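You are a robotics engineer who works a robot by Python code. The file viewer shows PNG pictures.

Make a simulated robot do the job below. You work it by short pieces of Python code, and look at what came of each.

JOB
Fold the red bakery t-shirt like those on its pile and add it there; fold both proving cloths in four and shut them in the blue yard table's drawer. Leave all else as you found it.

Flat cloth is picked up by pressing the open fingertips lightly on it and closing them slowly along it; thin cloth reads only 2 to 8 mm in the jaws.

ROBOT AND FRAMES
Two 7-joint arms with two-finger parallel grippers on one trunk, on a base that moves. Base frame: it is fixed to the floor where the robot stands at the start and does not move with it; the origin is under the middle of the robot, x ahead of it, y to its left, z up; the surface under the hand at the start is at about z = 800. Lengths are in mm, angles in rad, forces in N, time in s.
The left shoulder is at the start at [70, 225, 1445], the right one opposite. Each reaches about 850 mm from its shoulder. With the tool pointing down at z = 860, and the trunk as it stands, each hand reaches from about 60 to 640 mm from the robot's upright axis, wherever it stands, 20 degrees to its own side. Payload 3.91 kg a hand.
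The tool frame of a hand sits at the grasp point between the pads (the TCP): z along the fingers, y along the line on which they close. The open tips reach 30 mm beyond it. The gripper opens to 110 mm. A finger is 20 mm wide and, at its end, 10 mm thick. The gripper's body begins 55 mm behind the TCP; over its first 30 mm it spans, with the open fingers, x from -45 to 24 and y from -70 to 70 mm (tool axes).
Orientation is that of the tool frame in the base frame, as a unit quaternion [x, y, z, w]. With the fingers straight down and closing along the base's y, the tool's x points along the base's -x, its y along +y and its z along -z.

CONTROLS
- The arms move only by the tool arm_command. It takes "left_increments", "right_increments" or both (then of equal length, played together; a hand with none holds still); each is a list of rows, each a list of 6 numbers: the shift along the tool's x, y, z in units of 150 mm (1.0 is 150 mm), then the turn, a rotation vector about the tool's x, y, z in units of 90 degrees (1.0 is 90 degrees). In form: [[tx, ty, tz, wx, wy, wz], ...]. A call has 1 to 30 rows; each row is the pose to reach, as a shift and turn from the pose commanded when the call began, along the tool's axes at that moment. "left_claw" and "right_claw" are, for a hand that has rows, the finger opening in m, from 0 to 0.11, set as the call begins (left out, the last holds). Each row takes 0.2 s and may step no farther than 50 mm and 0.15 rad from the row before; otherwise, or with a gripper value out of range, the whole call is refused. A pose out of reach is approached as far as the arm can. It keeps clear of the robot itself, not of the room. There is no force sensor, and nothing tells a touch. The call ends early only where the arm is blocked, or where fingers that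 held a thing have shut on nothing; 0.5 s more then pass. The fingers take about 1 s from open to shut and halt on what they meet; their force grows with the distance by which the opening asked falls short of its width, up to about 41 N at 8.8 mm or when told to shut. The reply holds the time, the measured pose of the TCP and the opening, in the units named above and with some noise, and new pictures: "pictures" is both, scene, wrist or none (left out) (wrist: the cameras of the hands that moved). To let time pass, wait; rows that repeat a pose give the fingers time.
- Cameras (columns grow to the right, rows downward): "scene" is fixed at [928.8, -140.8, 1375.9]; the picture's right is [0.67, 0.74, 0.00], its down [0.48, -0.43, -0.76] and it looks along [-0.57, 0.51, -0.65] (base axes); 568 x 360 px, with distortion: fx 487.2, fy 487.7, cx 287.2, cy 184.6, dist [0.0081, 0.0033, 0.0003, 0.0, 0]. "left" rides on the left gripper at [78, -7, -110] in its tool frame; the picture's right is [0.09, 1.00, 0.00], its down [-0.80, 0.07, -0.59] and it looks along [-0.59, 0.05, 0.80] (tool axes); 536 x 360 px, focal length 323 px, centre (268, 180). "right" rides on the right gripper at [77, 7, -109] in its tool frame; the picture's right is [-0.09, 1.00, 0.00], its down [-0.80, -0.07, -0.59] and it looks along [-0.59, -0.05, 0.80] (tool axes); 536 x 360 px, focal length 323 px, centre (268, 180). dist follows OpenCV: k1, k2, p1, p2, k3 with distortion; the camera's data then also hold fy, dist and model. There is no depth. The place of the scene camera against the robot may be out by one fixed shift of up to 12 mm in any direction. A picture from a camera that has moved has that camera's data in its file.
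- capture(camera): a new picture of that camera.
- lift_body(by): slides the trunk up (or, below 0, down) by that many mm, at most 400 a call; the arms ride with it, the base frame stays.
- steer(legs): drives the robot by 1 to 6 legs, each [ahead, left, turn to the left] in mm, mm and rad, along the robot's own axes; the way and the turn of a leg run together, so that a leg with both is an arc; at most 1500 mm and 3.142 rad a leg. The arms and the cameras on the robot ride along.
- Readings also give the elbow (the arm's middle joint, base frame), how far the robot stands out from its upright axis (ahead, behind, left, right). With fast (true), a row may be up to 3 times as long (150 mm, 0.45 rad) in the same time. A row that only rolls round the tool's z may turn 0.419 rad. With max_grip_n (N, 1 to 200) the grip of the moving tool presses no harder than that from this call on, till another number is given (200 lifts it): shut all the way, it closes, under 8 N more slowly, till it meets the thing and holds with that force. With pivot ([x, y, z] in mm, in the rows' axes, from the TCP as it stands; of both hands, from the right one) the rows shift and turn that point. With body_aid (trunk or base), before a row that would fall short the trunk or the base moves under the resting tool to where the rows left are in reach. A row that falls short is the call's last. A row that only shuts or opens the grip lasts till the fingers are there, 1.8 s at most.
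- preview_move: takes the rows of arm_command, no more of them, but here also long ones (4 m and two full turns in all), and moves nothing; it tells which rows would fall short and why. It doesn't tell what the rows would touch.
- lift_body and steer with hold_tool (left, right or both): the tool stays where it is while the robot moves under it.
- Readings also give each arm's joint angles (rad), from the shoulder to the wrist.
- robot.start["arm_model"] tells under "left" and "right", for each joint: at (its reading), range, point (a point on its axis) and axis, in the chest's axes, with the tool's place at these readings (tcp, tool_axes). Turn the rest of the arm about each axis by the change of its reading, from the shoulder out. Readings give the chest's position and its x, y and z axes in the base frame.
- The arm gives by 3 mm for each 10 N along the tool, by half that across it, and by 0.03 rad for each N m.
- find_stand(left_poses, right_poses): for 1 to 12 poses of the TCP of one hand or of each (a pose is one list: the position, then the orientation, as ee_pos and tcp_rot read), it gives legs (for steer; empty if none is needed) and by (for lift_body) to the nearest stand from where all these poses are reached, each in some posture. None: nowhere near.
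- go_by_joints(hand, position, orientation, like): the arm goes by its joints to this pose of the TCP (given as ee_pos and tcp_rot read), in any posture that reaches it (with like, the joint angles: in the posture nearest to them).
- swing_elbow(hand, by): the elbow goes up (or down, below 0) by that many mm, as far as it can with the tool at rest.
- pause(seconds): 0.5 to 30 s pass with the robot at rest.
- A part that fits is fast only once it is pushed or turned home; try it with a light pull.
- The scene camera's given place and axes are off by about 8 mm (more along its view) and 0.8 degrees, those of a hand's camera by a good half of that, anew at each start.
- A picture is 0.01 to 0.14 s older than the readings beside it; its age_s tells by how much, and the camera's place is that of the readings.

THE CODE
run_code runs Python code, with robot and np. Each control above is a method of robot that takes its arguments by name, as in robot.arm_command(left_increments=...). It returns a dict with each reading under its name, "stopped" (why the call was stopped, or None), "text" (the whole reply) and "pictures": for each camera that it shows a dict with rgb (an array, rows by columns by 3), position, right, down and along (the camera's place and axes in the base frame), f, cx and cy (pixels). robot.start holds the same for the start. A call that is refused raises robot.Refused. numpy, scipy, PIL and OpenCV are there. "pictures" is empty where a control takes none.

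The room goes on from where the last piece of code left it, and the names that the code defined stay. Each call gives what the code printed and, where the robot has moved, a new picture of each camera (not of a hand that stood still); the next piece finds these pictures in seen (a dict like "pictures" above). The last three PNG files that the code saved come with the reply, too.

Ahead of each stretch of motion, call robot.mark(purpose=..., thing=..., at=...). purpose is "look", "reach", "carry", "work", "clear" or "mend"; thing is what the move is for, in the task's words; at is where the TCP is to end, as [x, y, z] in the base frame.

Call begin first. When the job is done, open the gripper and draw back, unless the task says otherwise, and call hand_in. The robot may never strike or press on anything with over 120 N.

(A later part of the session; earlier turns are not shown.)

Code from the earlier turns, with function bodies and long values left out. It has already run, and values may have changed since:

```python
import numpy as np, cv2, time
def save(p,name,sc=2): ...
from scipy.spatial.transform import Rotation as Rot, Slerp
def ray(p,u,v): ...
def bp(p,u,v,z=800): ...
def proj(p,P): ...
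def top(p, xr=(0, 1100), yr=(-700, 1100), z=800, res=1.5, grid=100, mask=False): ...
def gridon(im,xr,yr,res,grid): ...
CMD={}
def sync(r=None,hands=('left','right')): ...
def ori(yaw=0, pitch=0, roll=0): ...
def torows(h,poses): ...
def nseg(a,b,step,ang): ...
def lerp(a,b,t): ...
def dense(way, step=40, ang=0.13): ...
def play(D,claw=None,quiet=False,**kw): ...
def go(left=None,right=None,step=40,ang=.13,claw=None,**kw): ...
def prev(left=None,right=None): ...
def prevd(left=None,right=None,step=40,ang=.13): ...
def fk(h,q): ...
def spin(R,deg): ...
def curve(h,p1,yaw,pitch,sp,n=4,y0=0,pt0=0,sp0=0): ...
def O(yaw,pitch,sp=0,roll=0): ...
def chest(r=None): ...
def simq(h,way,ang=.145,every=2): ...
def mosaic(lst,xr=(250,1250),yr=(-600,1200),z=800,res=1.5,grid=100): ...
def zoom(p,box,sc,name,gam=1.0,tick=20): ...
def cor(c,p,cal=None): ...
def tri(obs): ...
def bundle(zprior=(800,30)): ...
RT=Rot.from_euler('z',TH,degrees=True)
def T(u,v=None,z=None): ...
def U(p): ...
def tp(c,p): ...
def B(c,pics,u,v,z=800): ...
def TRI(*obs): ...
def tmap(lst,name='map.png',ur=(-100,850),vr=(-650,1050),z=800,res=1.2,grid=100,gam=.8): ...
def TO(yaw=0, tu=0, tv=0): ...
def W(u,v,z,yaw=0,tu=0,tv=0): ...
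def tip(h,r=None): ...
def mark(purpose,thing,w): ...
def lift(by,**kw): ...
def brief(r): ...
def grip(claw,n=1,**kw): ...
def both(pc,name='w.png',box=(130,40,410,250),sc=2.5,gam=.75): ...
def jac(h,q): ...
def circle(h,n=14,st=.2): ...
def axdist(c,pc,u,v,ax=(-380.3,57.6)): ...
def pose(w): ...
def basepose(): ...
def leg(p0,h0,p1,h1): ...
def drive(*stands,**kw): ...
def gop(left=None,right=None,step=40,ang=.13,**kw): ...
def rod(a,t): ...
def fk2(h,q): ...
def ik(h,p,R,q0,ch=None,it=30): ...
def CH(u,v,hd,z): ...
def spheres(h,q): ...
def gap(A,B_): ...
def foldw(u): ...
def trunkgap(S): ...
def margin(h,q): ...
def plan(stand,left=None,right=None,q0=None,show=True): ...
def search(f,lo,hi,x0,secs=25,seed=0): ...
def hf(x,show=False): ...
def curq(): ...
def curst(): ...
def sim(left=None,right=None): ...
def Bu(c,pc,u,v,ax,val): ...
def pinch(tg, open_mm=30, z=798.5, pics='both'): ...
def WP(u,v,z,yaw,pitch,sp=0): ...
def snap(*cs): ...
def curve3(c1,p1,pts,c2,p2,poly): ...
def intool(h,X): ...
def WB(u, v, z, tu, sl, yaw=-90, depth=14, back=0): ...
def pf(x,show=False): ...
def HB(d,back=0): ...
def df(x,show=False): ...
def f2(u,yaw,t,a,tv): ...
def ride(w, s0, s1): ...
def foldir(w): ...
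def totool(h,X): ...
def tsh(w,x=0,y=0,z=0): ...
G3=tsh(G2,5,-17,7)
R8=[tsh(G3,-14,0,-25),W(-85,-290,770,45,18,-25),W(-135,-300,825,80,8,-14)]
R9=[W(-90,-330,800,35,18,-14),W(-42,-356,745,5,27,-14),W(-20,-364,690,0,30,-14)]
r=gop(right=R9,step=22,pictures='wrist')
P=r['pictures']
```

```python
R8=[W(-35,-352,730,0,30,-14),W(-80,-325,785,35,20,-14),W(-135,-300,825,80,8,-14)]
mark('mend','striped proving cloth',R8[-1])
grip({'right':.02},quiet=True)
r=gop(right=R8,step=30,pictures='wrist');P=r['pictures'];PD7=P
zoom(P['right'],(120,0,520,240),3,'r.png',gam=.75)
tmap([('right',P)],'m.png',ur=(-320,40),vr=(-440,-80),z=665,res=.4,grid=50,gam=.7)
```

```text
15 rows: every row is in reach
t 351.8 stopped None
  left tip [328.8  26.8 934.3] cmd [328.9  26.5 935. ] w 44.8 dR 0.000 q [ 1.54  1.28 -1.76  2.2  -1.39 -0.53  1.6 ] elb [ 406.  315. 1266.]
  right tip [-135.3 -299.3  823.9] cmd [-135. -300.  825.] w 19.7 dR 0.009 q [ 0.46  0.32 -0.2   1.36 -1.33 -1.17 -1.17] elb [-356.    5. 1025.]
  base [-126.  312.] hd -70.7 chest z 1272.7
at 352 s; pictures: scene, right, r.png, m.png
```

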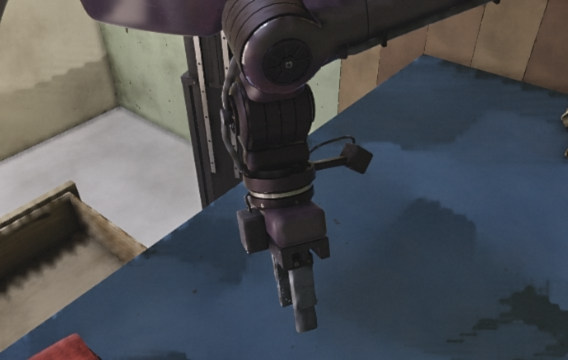

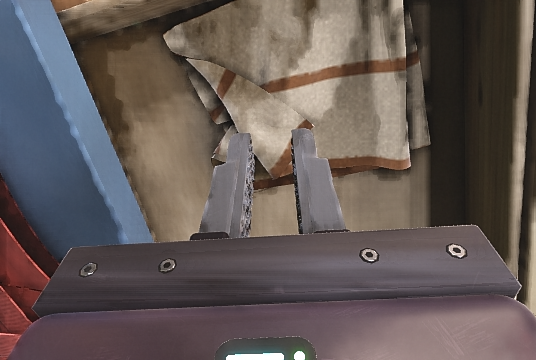

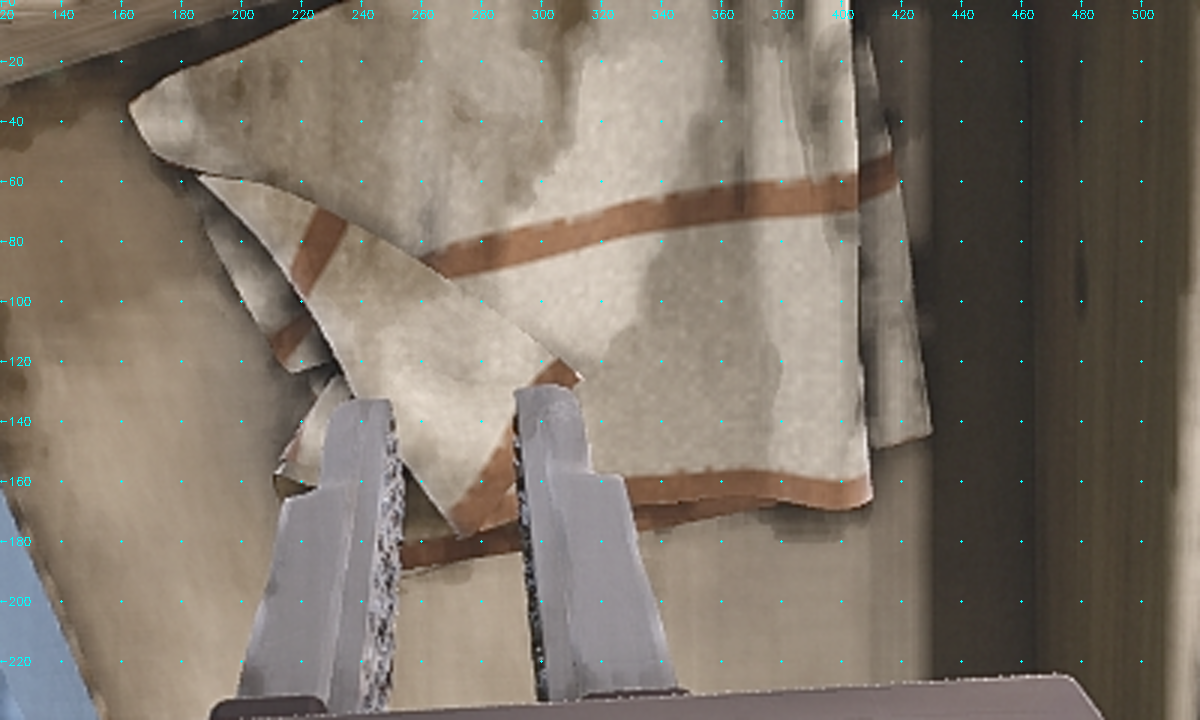

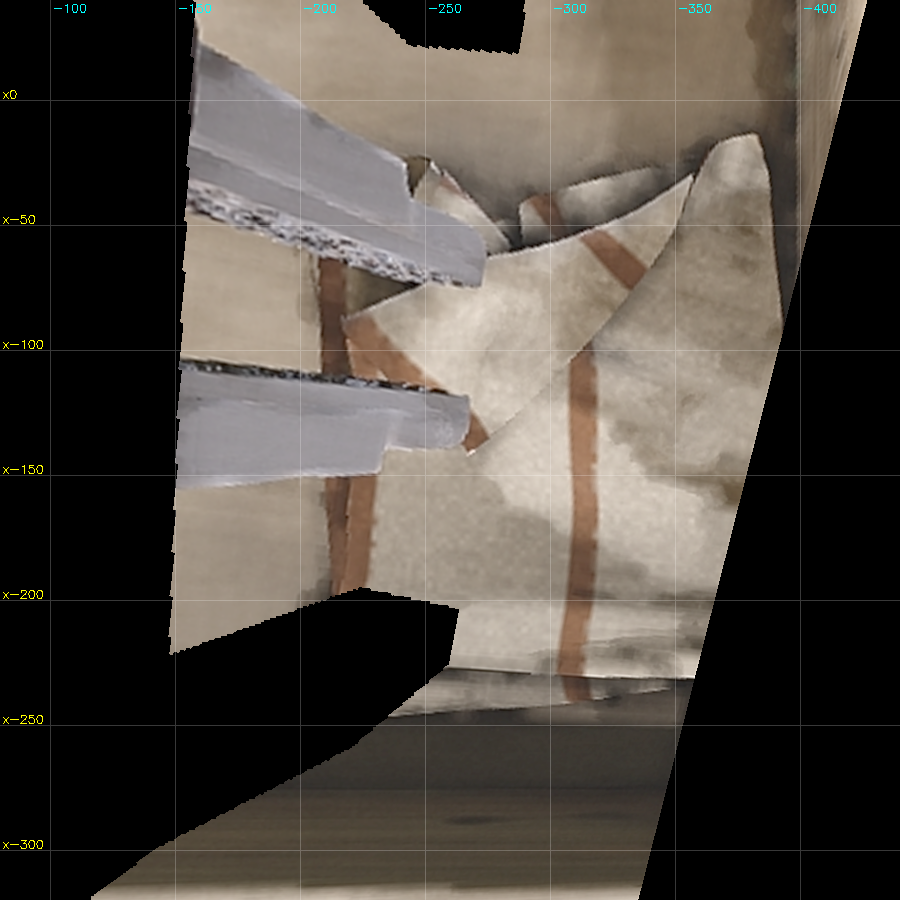

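```python
ims=[snap('right')['right']['rgb'].astype(float) for i in range(5)]
av=np.mean(ims,0).astype(np.uint8)
zoom(av,(150,20,330,200),6,'r.png',gam=.7,tick=10)
```

```text
at 352 s; pictures: r.png
```

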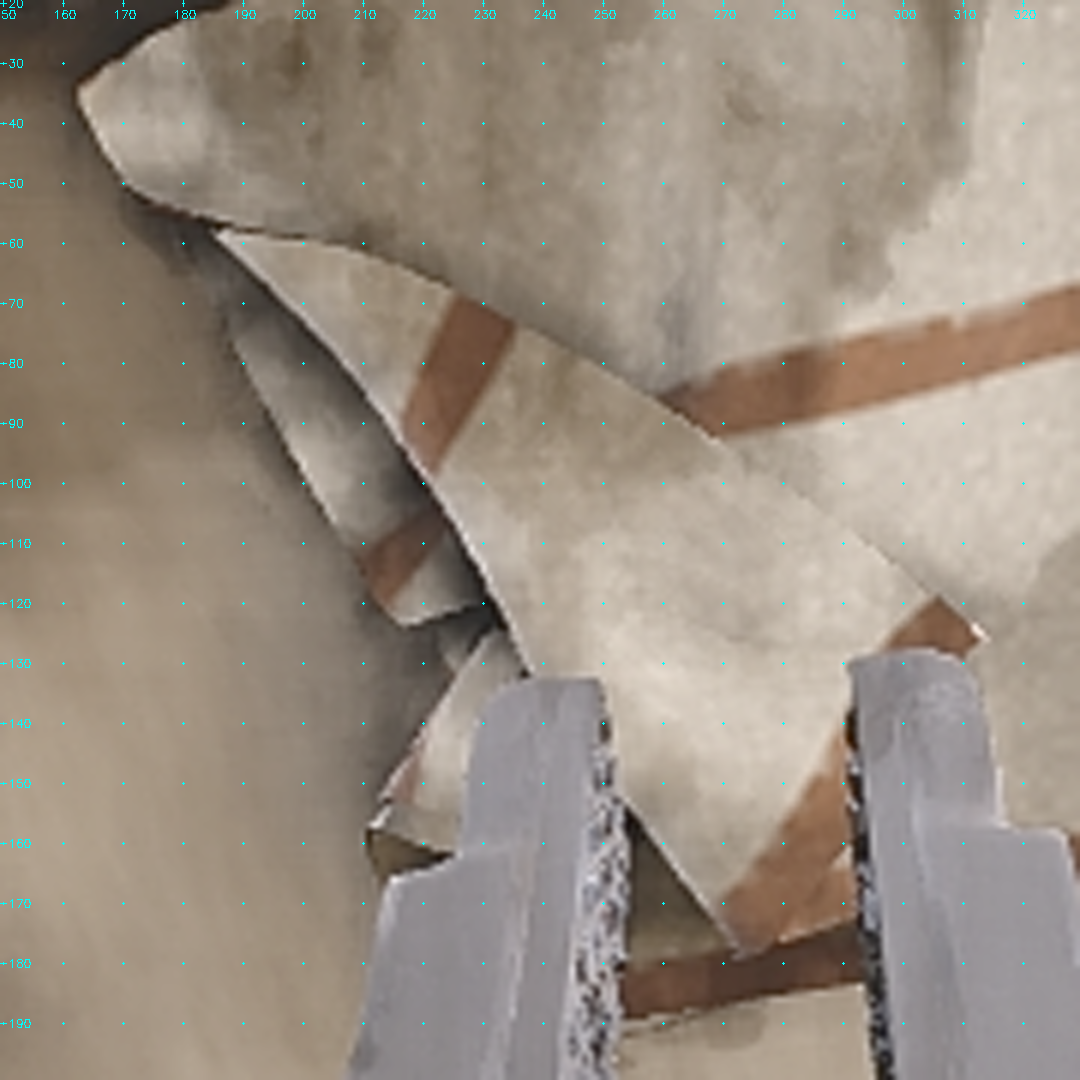

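```python
for b in [(410,166),(407,140),(405,100),(430,143),(411,148),(380,168)]:
    print(b,[B('right',P,*b,z) for z in (660,671,680)])
R10=[W(-170,-250,790,0,3,-12),W(-208,-218,715,-90,-4,-10)]
sim(right=R10+[W(-212,-226,655,-90,-4,-10)])
mark('mend','striped proving cloth',W(-212,-226,655,-90,-4,-10))
r=gop(right=R10,step=30,ang=.145,claw={'right':.04},pictures='wrist');P=r['pictures'];PD8=P
zoom(P['right'],(120,0,520,240),3,'r.png',gam=.75)
```

```text
(410, 166) [array([-228.2, -208.2,  660. ]), array([-226.5, -212.8,  671. ]), array([-225.1, -216.6,  680. ])]
(407, 140) [array([-227.3, -235.8,  660. ]), array([-225.5, -239.6,  671. ]), array([-224.2, -242.6,  680. ])]
(405, 100) [array([-228.1, -274.9,  660. ]), array([-226.4, -277.3,  671. ]), array([-225. , -279.2,  680. ])]
(430, 143) [array([-247.5, -229.2,  660. ]), array([-245.2, -233.2,  671. ]), array([-243.2, -236.4,  680. ])]
(411, 148) [array([-230.3, -227. ,  660. ]), array([-228.5, -231. ,  671. ]), array([-227. , -234.3,  680. ])]
(380, 168) [array([-199.7, -210.4,  660. ]), array([-198.9, -215. ,  671. ]), array([-198.3, -218.7,  680. ])]
0 r [ 0.5  0.3 -0.2  1.3 -1.3 -1.2 -1.2] e0.00 elb[-350    0 1030] gap 999 trunk 81 joint 104
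1 r [ 0.2  0.1  0.1  1.5 -0.9 -1.5 -0.4] e0.00 elb[-330  100  980] gap 999 trunk 64 joint 44
2 r [ 0.   0.2 -0.1  1.5 -0.  -1.4  0.5] e0.00 elb[-350  140  980] gap 999 trunk 67 joint 49
3 r [ 0.1  0.1 -0.2  1.3 -0.  -1.2  0.5] e0.00 elb[-340  120  980] gap 999 trunk 67 joint 82
21 rows: every row is in reach
t 356.4 stopped None
  left tip [328.9  26.8 934.3] cmd [328.9  26.5 935. ] w 44.8 dR 0.000 q [ 1.54  1.28 -1.76  2.2  -1.39 -0.53  1.6 ] elb [ 405.  314. 1265.]
  right tip [-209.  -217.4  714.1] cmd [-208. -218.  715.] w 39.7 dR 0.007 q [-0.02  0.16 -0.14  1.54 -0.02 -1.38  0.52] elb [-357.  143.  975.]
  base [-126.  312.] hd -70.7 chest z 1272.3
at 356 s; pictures: scene, right, r.png
```

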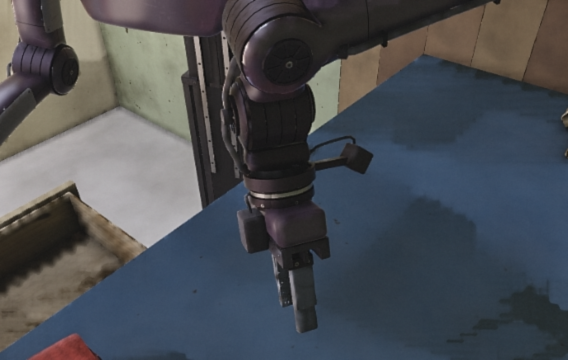

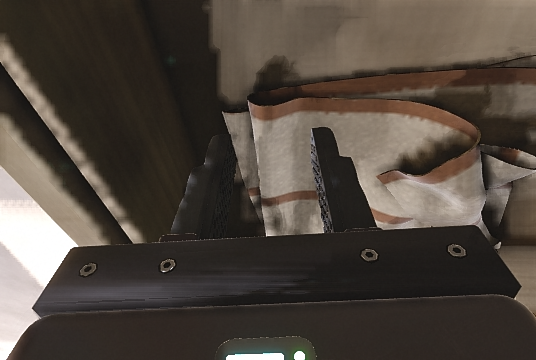

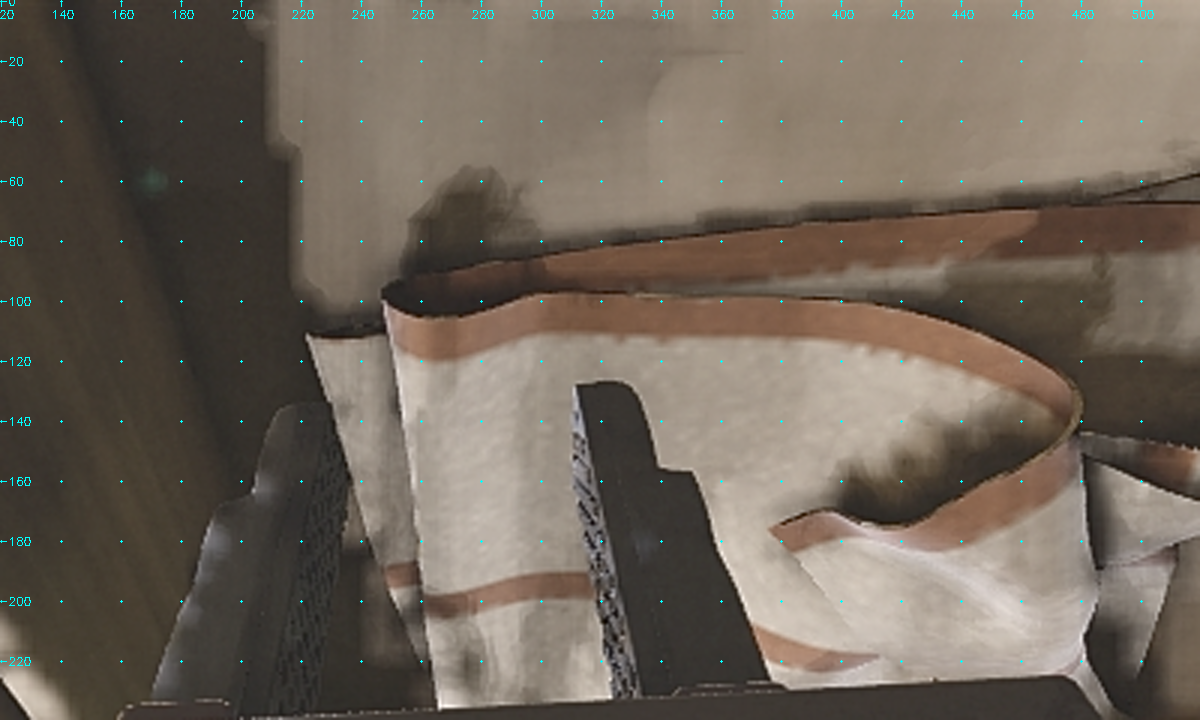

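```python
A,e=TRI(('right',PD7,410,166),('right',PD8,247,98));print(A,e)
Bc,e=TRI(('right',PD7,430,143),('right',PD8,222,111));print(Bc,e)
print(TRI(('right',PD7,313,126),('right',PD8,377,176)))
print(B('right',PD8,300,83,656),B('right',PD8,300,97,662))
```

```text
[-226.3 -213.6  672.9] 0.1
[-247.1 -229.9  661.6] 0.2
(array([-143. , -272. ,  684.9]), np.float64(0.3))
[-194.1 -215.1  656. ] [-194.3 -221.6  662. ]
at 356 s; pictures: none, as the robot has not moved
```

```python
r=pinch({'right':(-210,-221.5,-90,-3,-6)},z=654,pics='wrist');P=r['pictures']
zoom(P['right'],(120,0,520,240),3,'r.png',gam=.75)
```

```text
4 rows: every row is in reach
t 357.7 stopped None
  left tip [328.9  28.2 934.3] cmd [328.9  26.5 935. ] w 44.8 dR 0.002 q [ 1.54  1.28 -1.76  2.19 -1.39 -0.53  1.6 ] elb [ 405.  312. 1265.]
  right tip [-209.4 -222.8  664.1] cmd [-210.  -221.5  654. ] w 39.2 dR 0.017 q [ 0.07  0.1  -0.07  1.3  -0.08 -1.27  0.47] elb [-333.  125.  976.]
  base [-126.  312.] hd -70.7 chest z 1272.6
t 359.4 stopped None
  left tip [329.3  27.9 934.5] cmd [328.9  26.5 935. ] w 44.8 dR 0.002 q [ 1.54  1.28 -1.76  2.19 -1.39 -0.53  1.6 ] elb [ 405.  312. 1265.]
  right tip [-206.2 -224.1  663.8] cmd [-210.  -221.5  654. ] w 25.1 dR 0.024 q [ 0.07  0.09 -0.06  1.3  -0.08 -1.27  0.47] elb [-332.  124.  976.]
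  base [-126.  312.] hd -70.7 chest z 1272.4
at 359 s; pictures: scene, right, r.png
```

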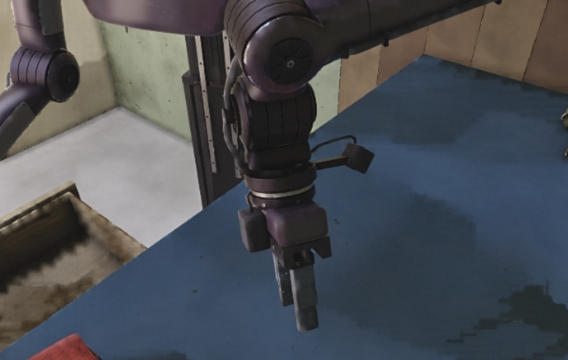

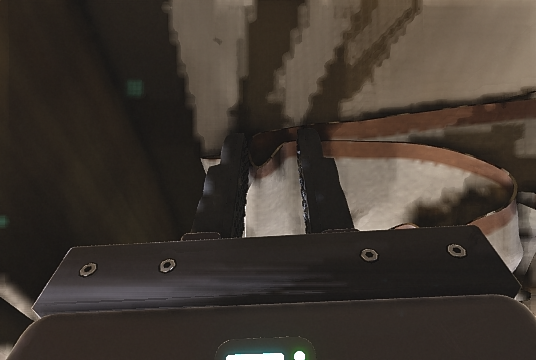

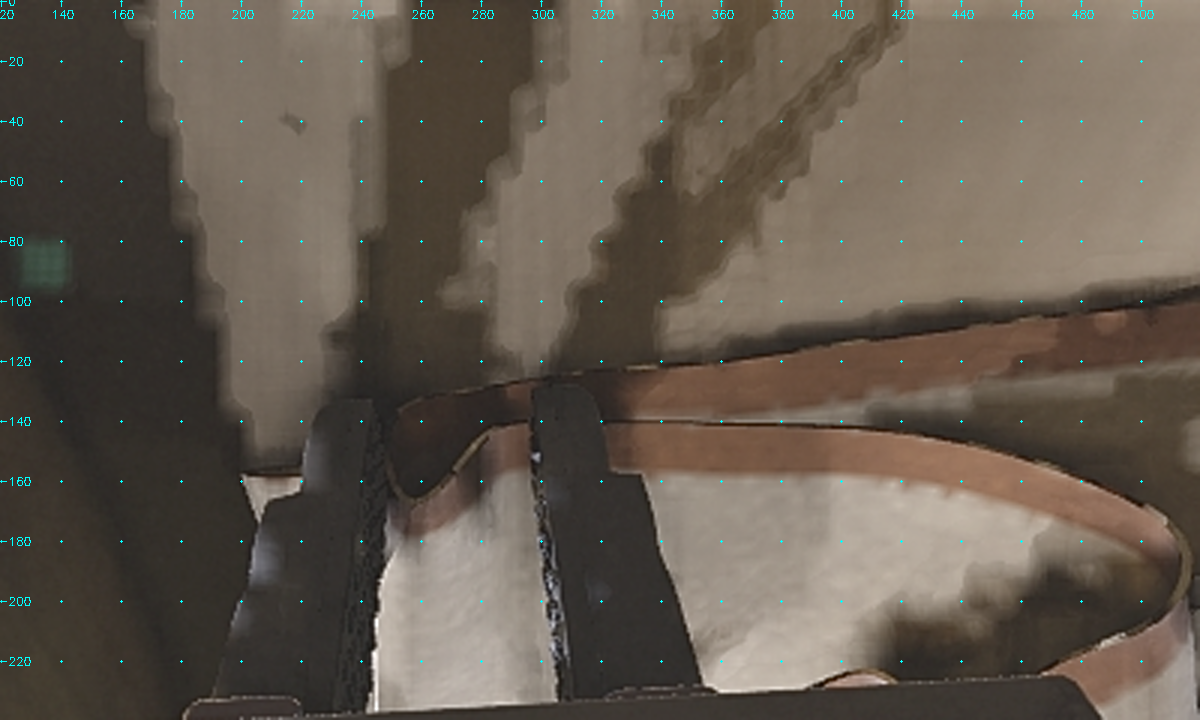

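```python
r=play({'right':[W(-209,-222.5,662,-90,-3,-6)]},quiet=True)
r=grip({'right':0},max_grip_n=200,pictures='wrist');P=r['pictures']
zoom(P['right'],(120,0,520,240),3,'r.png',gam=.65)
R11=[W(-190,-250,760,-75,0,-14),W(-150,-260,900,-40,0,-28),W(-140,-240,1000,0,0,-36)]
sim(right=R11);print(U(CMD['left'][0]))
```

```text
t 361.6 stopped None
  left tip [329.   27.2 934.5] cmd [328.9  26.5 935. ] w 44.8 dR 0.000 q [ 1.54  1.28 -1.76  2.2  -1.39 -0.53  1.6 ] elb [ 405.  314. 1265.]
  right tip [-208.1 -223.3  664.1] cmd [-209.  -222.5  662. ] w 3.2 dR 0.006 q [ 0.07  0.1  -0.09  1.31 -0.06 -1.28  0.48] elb [-334.  123.  976.]
  base [-126.  312.] hd -70.7 chest z 1272.3
0 r [ 0.1  0.1 -0.1  1.3 -0.1 -1.3  0.5] e0.00 elb[-330  120  980] gap 999 trunk 63 joint 75
1 r [ 0.   0.1 -0.1  1.6 -0.2 -1.4  0.3] e0.00 elb[-340  130  980] gap 999 trunk 65 joint 56
2 r [ 0.1  0.2 -0.2  1.9 -0.4 -1.6  0.1] e0.00 elb[-370  100  980] gap 999 trunk 70 joint 24
3 r [ 0.2  0.1 -0.1  2.1 -0.7 -1.8 -0.4] e0.00 elb[-340  100  980] gap 999 trunk 67 joint -16
[319.28043007  32.82037434 962.7       ]
at 362 s; pictures: scene, right, r.png
```

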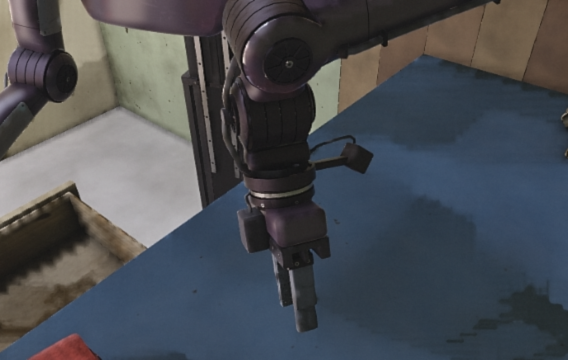

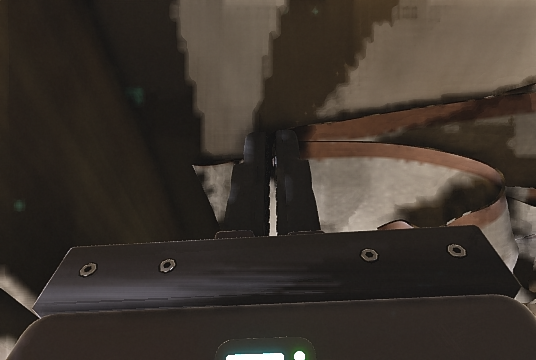

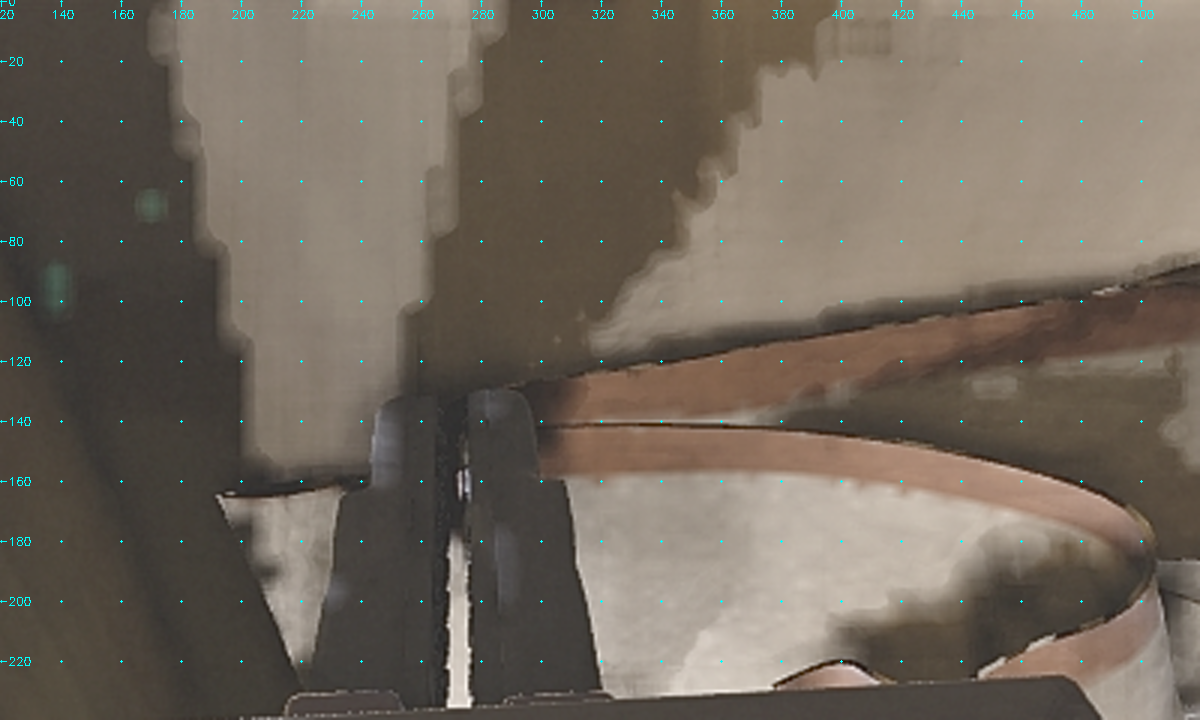

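```python
sA=curst();print(sA)
sT=(-173,307,0)
wT=W(450,170,1285,90,48,0)
wA=ride(wT,sT,sA[:3]);wA=(wA[0]-np.array([0,0,1425-sA[3]]),wA[1]);print(U(wA[0]+wA[1].apply([0,0,30])))
R11=[W(-195,-250,760,-75,0,-14),W(-175,-295,900,-35,0,-28),W(-140,-315,1030,0,5,-38),wA]
sim(right=R11);prevd(right=R11);
```

```text
(np.float64(-126.17370851083187), np.float64(311.56000269711075), np.float64(-70.72403343315507), 1272.3)
[ -49.82961135 -321.74054114 1132.3       ]
0 r [ 0.1  0.1 -0.1  1.3 -0.1 -1.3  0.5] e0.00 elb[-330  120  980] gap 999 trunk 63 joint 75
1 r [ 0.   0.1 -0.   1.6 -0.2 -1.4  0.3] e0.00 elb[-340  130  980] gap 999 trunk 65 joint 57
2 r [ 0.2  0.2 -0.1  1.8 -0.5 -1.5 -0. ] e0.00 elb[-360   90  990] gap 999 trunk 70 joint 32
3 r [ 0.3  0.1  0.   2.  -0.8 -1.7 -0.5] e0.00 elb[-300   60 1000] gap 999 trunk 59 joint 3
4 r [ 0.6 -0.1 -0.1  1.9 -0.9 -1.7 -0.7] e0.00 elb[-240   10 1030] gap 999 trunk 46 joint 1
18 rows: every row is in reach
at 362 s; pictures: scene
```

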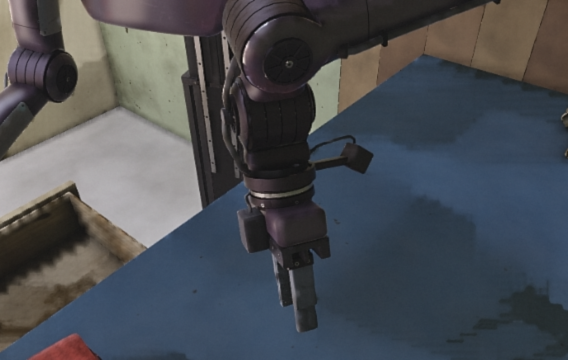

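```python
wT=W(450,90,1290,86,50,-4)
wA=ride(wT,sT,sA[:3]);print(U(wA[0]+wA[1].apply([0,0,30])))
mark('mend','striped proving cloth',wA)
lift(155)
R11=[W(-190,-255,915,-75,0,-14),W(-170,-295,1055,-35,0,-28),W(-145,-315,1185,0,5,-39),wA]
r=gop(right=R11,step=35,pictures='both');P=r['pictures']
```

```text
[-125.3447719 -348.1500191 1290.       ]
18 rows: every row is in reach
t 368.9 stopped None
  left tip [ 329.    26.7 1089. ] cmd [ 328.9   25.9 1088.1] w 44.8 dR 0.000 q [ 1.54  1.28 -1.76  2.2  -1.39 -0.53  1.6 ] elb [ 406.  315. 1420.]
  right tip [-127.1 -347.7 1291.1] cmd [-125.3 -348.2 1290. ] w 3.0 dR 0.007 q [ 0.5  -0.04  0.12  2.   -0.85 -1.64 -0.8 ] elb [-260.   22. 1173.]
  base [-126.  312.] hd -70.7 chest z 1427.0
at 369 s; pictures: scene, right, left
```

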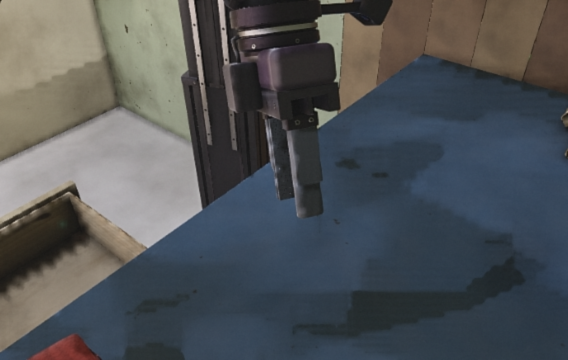

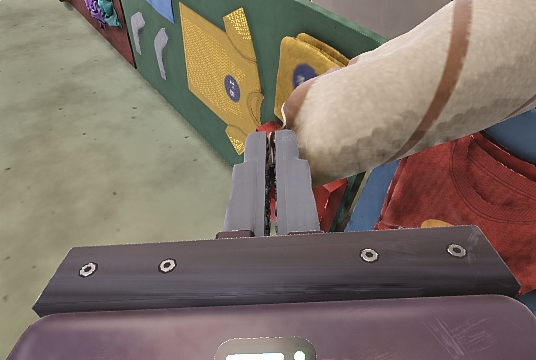

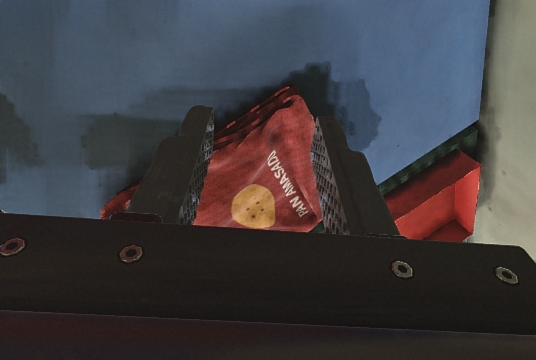

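```python
mark('mend','striped proving cloth',wT)
r=drive(sT);P=snap()
zoom(P['scene'],(200,0,568,360),2.7,'s.png',gam=.8)
```

```text
t 372.5 stopped None
  left tip [ 246.1  642.8 1089.1] cmd [ 246.1  642.8 1089.1] w 44.8 dR 0.000 q [ 1.54  1.28 -1.76  2.2  -1.39 -0.53  1.6 ] elb [   0.  812. 1420.]
  right tip [ 444.9   86.3 1290.7] cmd [ 444.9   86.3 1290.7] w 3.0 dR 0.000 q [ 0.5  -0.04  0.12  2.   -0.85 -1.64 -0.8 ] elb [  52.   88. 1173.]
  base [-174.  308.] hd -0.3 chest z 1427.0
at 373 s; pictures: scene, right, left, s.png
```

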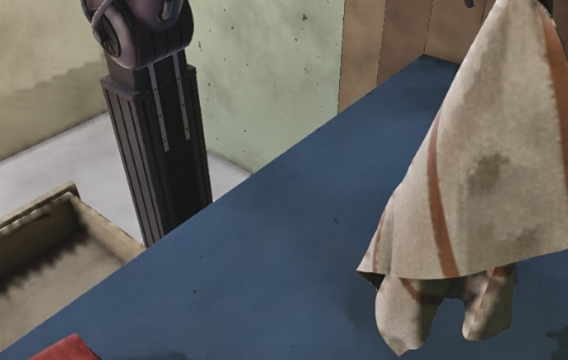

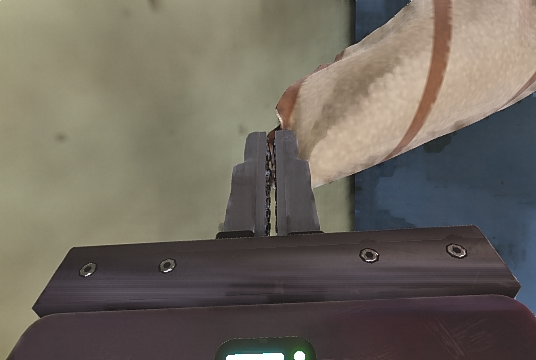

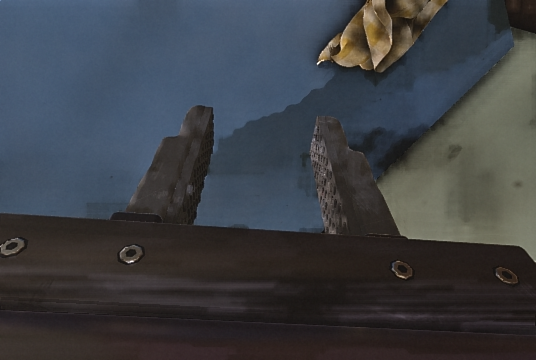

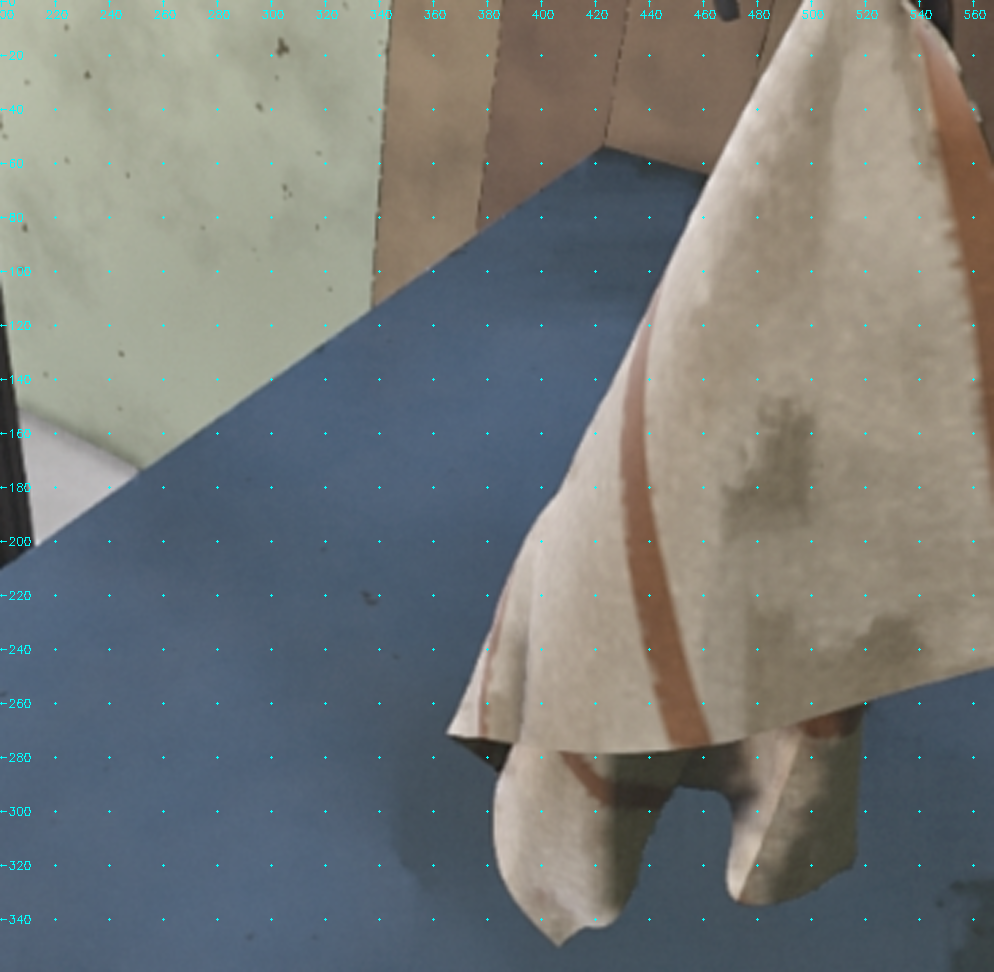

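```python
def WZ(u,v,z,zd,xd):
    zd=np.array(zd,float);zd/=np.linalg.norm(zd);xd=np.array(xd,float);xd-=zd*(xd@zd);xd/=np.linalg.norm(xd)
    R_=RT*Rot.from_matrix(np.c_[xd,np.cross(zd,xd),zd]);return (T(u,v,z)-R_.apply([0,0,30]),R_)
L2=[WZ(385,340,975,(.35,-.8,-.48),(0,0,-1))]
sim(left=L2+[WZ(440,170,950,(.35,-.8,-.4),(0,0,-1)),W(440,330,1080,-90,30,-30),W(440,470,1180,-90,30,0)],right=[CMD['right'],CMD['right'],W(440,110,1230,90,40),W(440,135,1180,90,30)])
prevd(left=L2);
```

```text
0 l [ 1.5  1.3 -1.8  2.2 -1.4 -0.5  1.6] e0.00 elb[   0  810 1420] | r [ 0.5 -0.   0.1  2.  -0.8 -1.6 -0.8] e0.00 elb[  50   80 1170] gap 415 trunk 53 joint 27
1 l [ 1.   0.7 -1.8  1.4 -0.   0.3  1. ] e0.00 elb[  90  710 1300] | r [ 0.5 -0.   0.1  2.  -0.8 -1.6 -0.8] e0.00 elb[  50   80 1170] gap 349 trunk 53 joint 27
2 l [ 0.9  0.1 -1.7  0.7  0.   0.4  1.1] e0.00 elb[ 130  540 1250] | r [ 0.5 -0.   0.1  2.  -0.8 -1.6 -0.8] e0.00 elb[  50   80 1170] gap 290 trunk 53 joint 27
3 l [ 1.5  0.6 -1.9  1.6 -0.5 -0.2  0.9] e0.00 elb[ 150  690 1400] | r [ 0.5 -0.1  0.2  1.9 -0.9 -1.7 -0.9] e0.00 elb[  50  120 1170] gap 227 trunk 37 joint 33
4 l [ 1.9  0.7 -1.9  1.7 -1.1 -0.2  1. ] e0.00 elb[ 130  700 1490] | r [ 0.5 -0.1  0.1  1.7 -0.8 -1.8 -0.9] e0.00 elb[  50  120 1180] gap 223 trunk 36 joint 38
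10 rows: every row is in reach
at 375 s; pictures: scene
```

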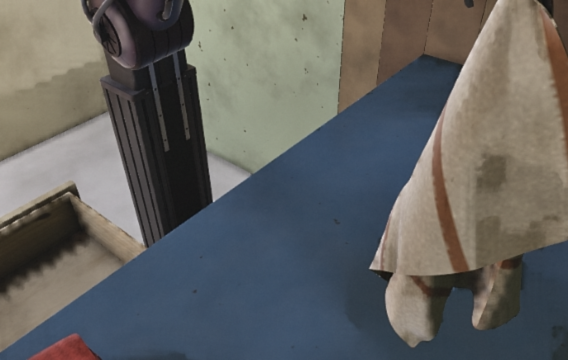

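```python
mark('mend','striped proving cloth',L2[-1])
r=gop(left=L2,step=35,pictures='both');time.sleep(2);P=snap();PH1=P
zoom(P['left'],(100,0,460,260),3.5,'l.png',gam=.7)
```

```text
10 rows: every row is in reach
t 378.1 stopped None
  left tip [383.6 340.4 974.8] cmd [385. 340. 975.] w 44.8 dR 0.005 q [ 1.    0.74 -1.76  1.39 -0.03  0.31  1.01] elb [  92.  716. 1297.]
  right tip [ 443.8   86.8 1291.6] cmd [ 444.9   86.3 1290.7] w 3.0 dR 0.003 q [ 0.5  -0.04  0.12  2.01 -0.85 -1.64 -0.8 ] elb [  51.   89. 1173.]
  base [-174.  308.] hd -0.3 chest z 1427.1
at 380 s; pictures: scene, left, l.png
```

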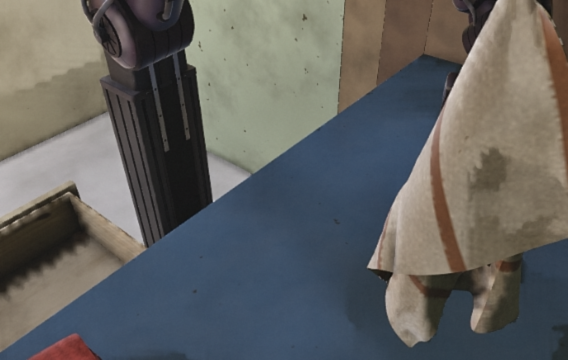

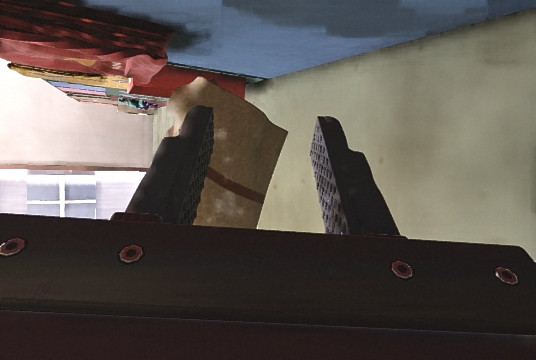

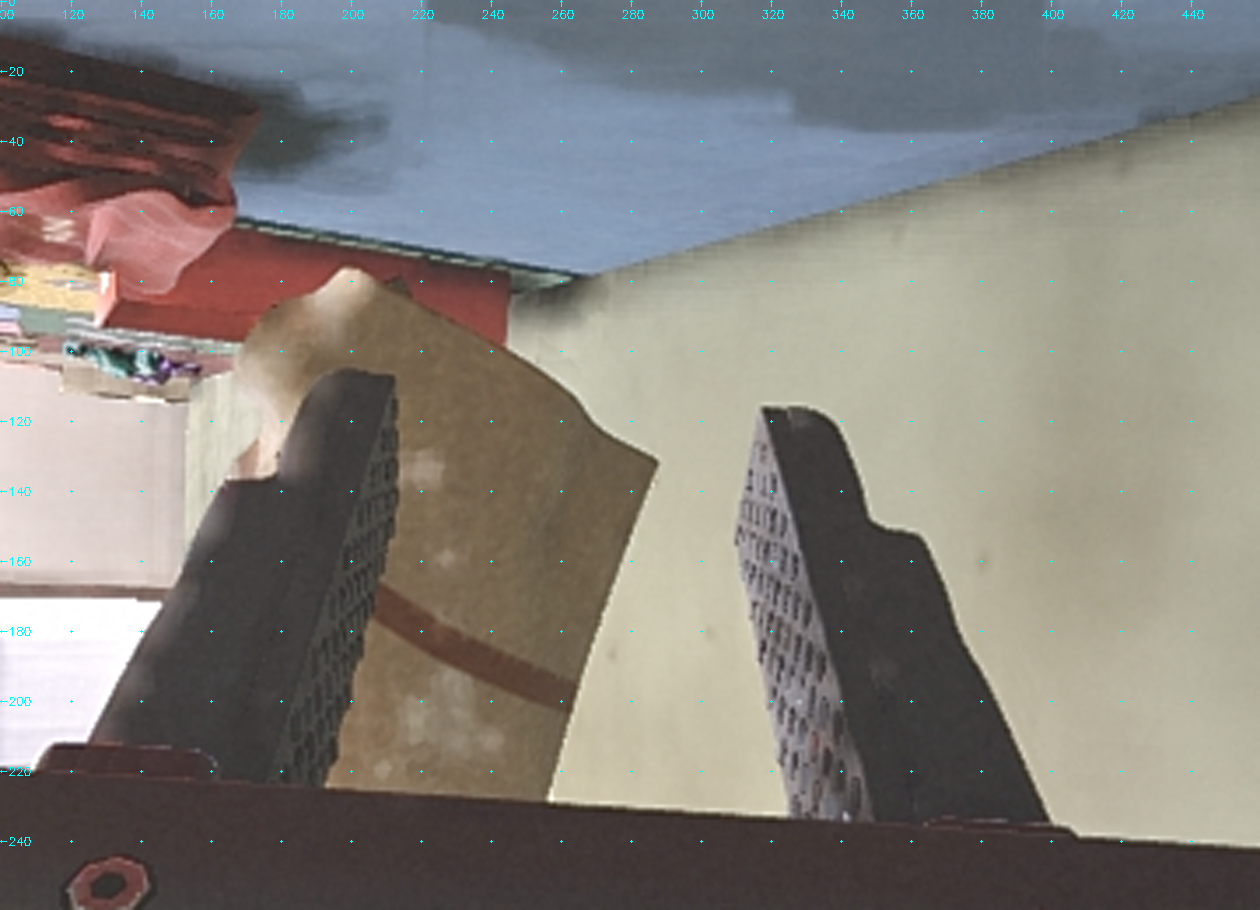

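```python
P=snap();PH1=P
zoom(P['scene'],(350,230,550,360),5,'s.png',gam=.7,tick=10)
zoom(P['left'],(140,50,340,240),5,'l.png',gam=.7,tick=10)
```

```text
at 380 s; pictures: s.png, l.png
```

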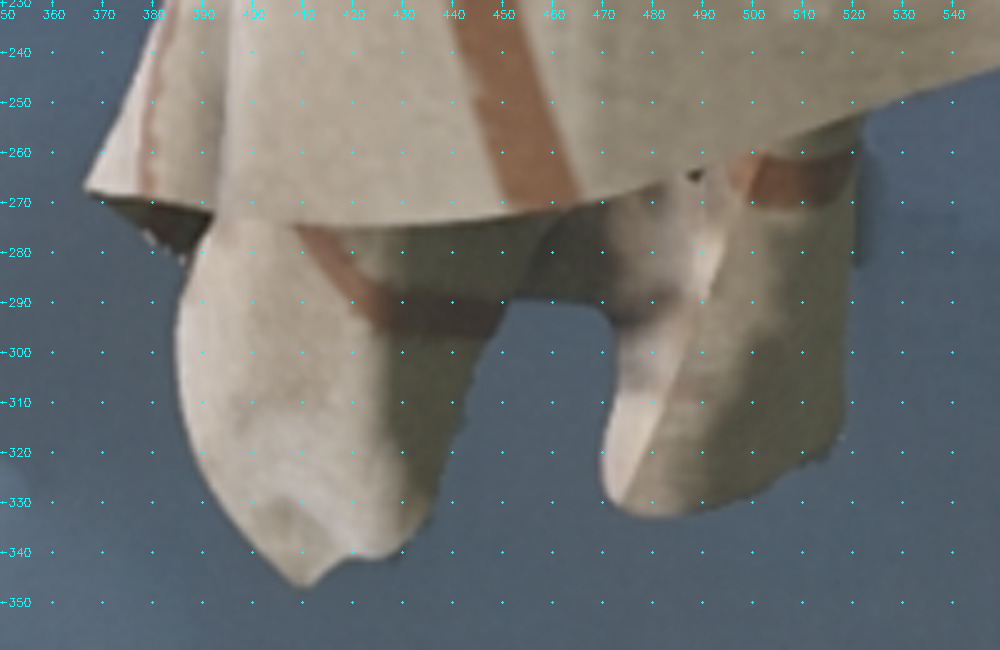

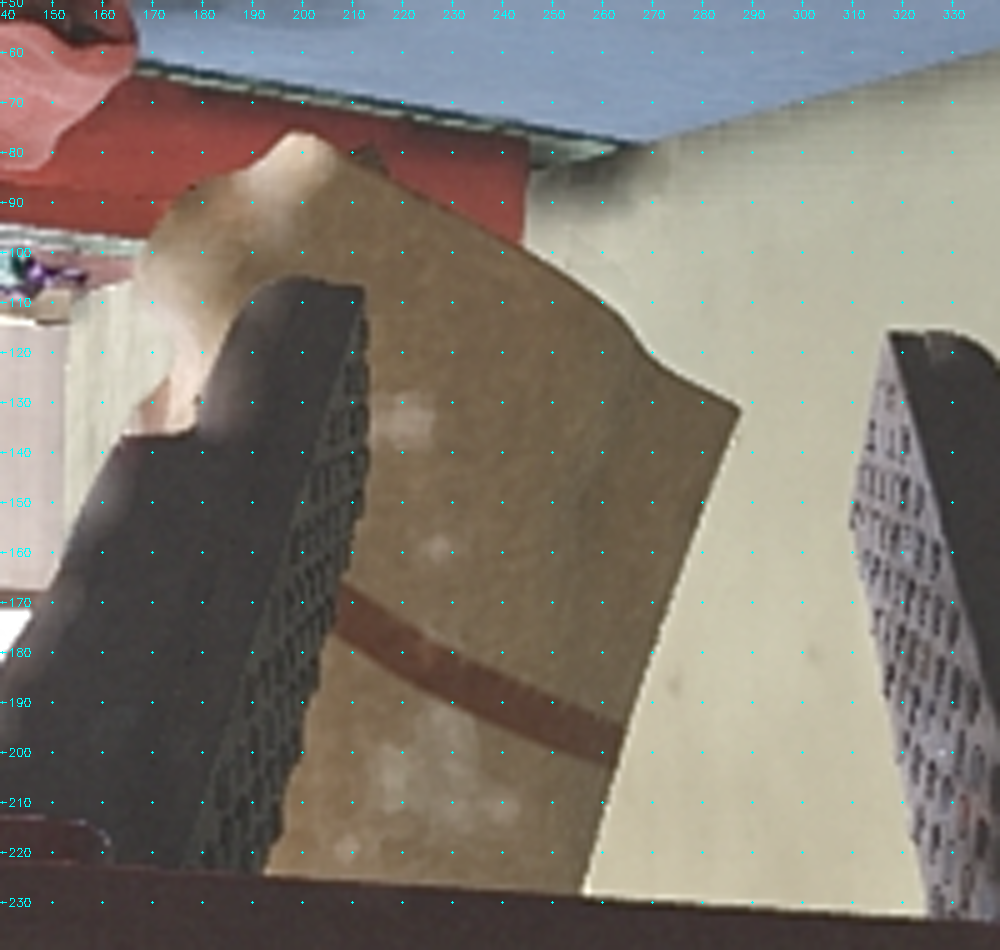

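```python
for l in [(287,131),(263,199),(200,76),(214,79),(167,108),(270,121)]:
    for s in [(518,317),(521,263),(410,347),(473,330),(480,333),(385,297),(430,338),(470,291),(452,290),(498,266)]:
        X,e=TRI(('left',P,*l),('scene',P,*s))
        if e<5: print(l,s,X,round(e,1))
```

```text
(287, 131) (518, 317) [507.4 144.3 970.8] 0.3
(287, 131) (498, 266) [471.4 200.  970. ] 4.2
(263, 199) (521, 263) [ 492.4  124.4 1056. ] 0.4
(214, 79) (410, 347) [433.1  85.1 915.6] 0.4
at 380 s; pictures: none, as the robot has not moved
```

```python
for w in [W(420,140,1250,130,34,20),W(400,110,1240,135,32,22),W(400,140,1240,135,36,10)]:
    sim(right=[w]);prevd(right=[w])
```

```text
0 r [ 0.5 -0.   0.1  2.  -0.8 -1.6 -0.8] e0.00 elb[  50   80 1170] gap 999 trunk 53 joint 27
1 r [ 0.5 -0.4  0.2  1.9 -0.  -1.8 -2.4] e0.00 elb[  50  180 1190] gap 999 trunk 0 joint 5
6 rows: every row is in reach
0 r [ 0.5 -0.   0.1  2.  -0.8 -1.6 -0.8] e0.00 elb[  50   80 1170] gap 999 trunk 53 joint 27
1 r [ 0.5 -0.3  0.3  2.   0.1 -1.9 -2.7] e0.00 elb[  40  180 1190] gap 999 trunk 0 joint 6
7 rows: every row is in reach
0 r [ 0.5 -0.   0.1  2.  -0.8 -1.6 -0.8] e0.00 elb[  50   80 1170] gap 999 trunk 53 joint 27
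1 r [ 0.4 -0.4  0.2  2.  -0.6 -1.8 -2. ] e0.00 elb[  30  190 1180] gap 999 trunk -7 joint 3
7 rows: every row is in reach
at 380 s; pictures: scene
```

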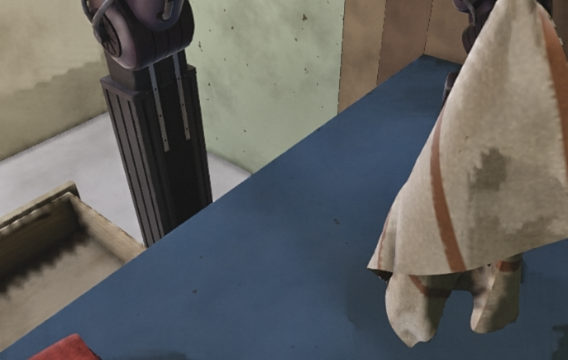

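```python
w=W(400,115,1245,132,34,19)
mark('mend','striped proving cloth',w)
r=gop(right=[w],step=15,ang=.09,pictures='both');time.sleep(2.5);P=snap();PH2=P
zoom(P['scene'],(330,160,560,360),4.5,'s.png',gam=.7,tick=10)
zoom(P['left'],(100,0,340,240),4.5,'l.png',gam=.7,tick=10)
```

```text
9 rows: every row is in reach
t 383.6 stopped None
  left tip [384.4 340.2 975. ] cmd [385. 340. 975.] w 44.8 dR 0.004 q [ 1.    0.74 -1.75  1.39 -0.03  0.31  1.01] elb [  93.  716. 1297.]
  right tip [ 399.6  114.9 1245.5] cmd [ 400.  115. 1245.] w 2.7 dR 0.006 q [ 0.44 -0.18  0.08  2.03  0.48 -1.9  -2.77] elb [  36.  132. 1168.]
  base [-174.  308.] hd -0.3 chest z 1426.6
at 386 s; pictures: scene, right, s.png, l.png
```

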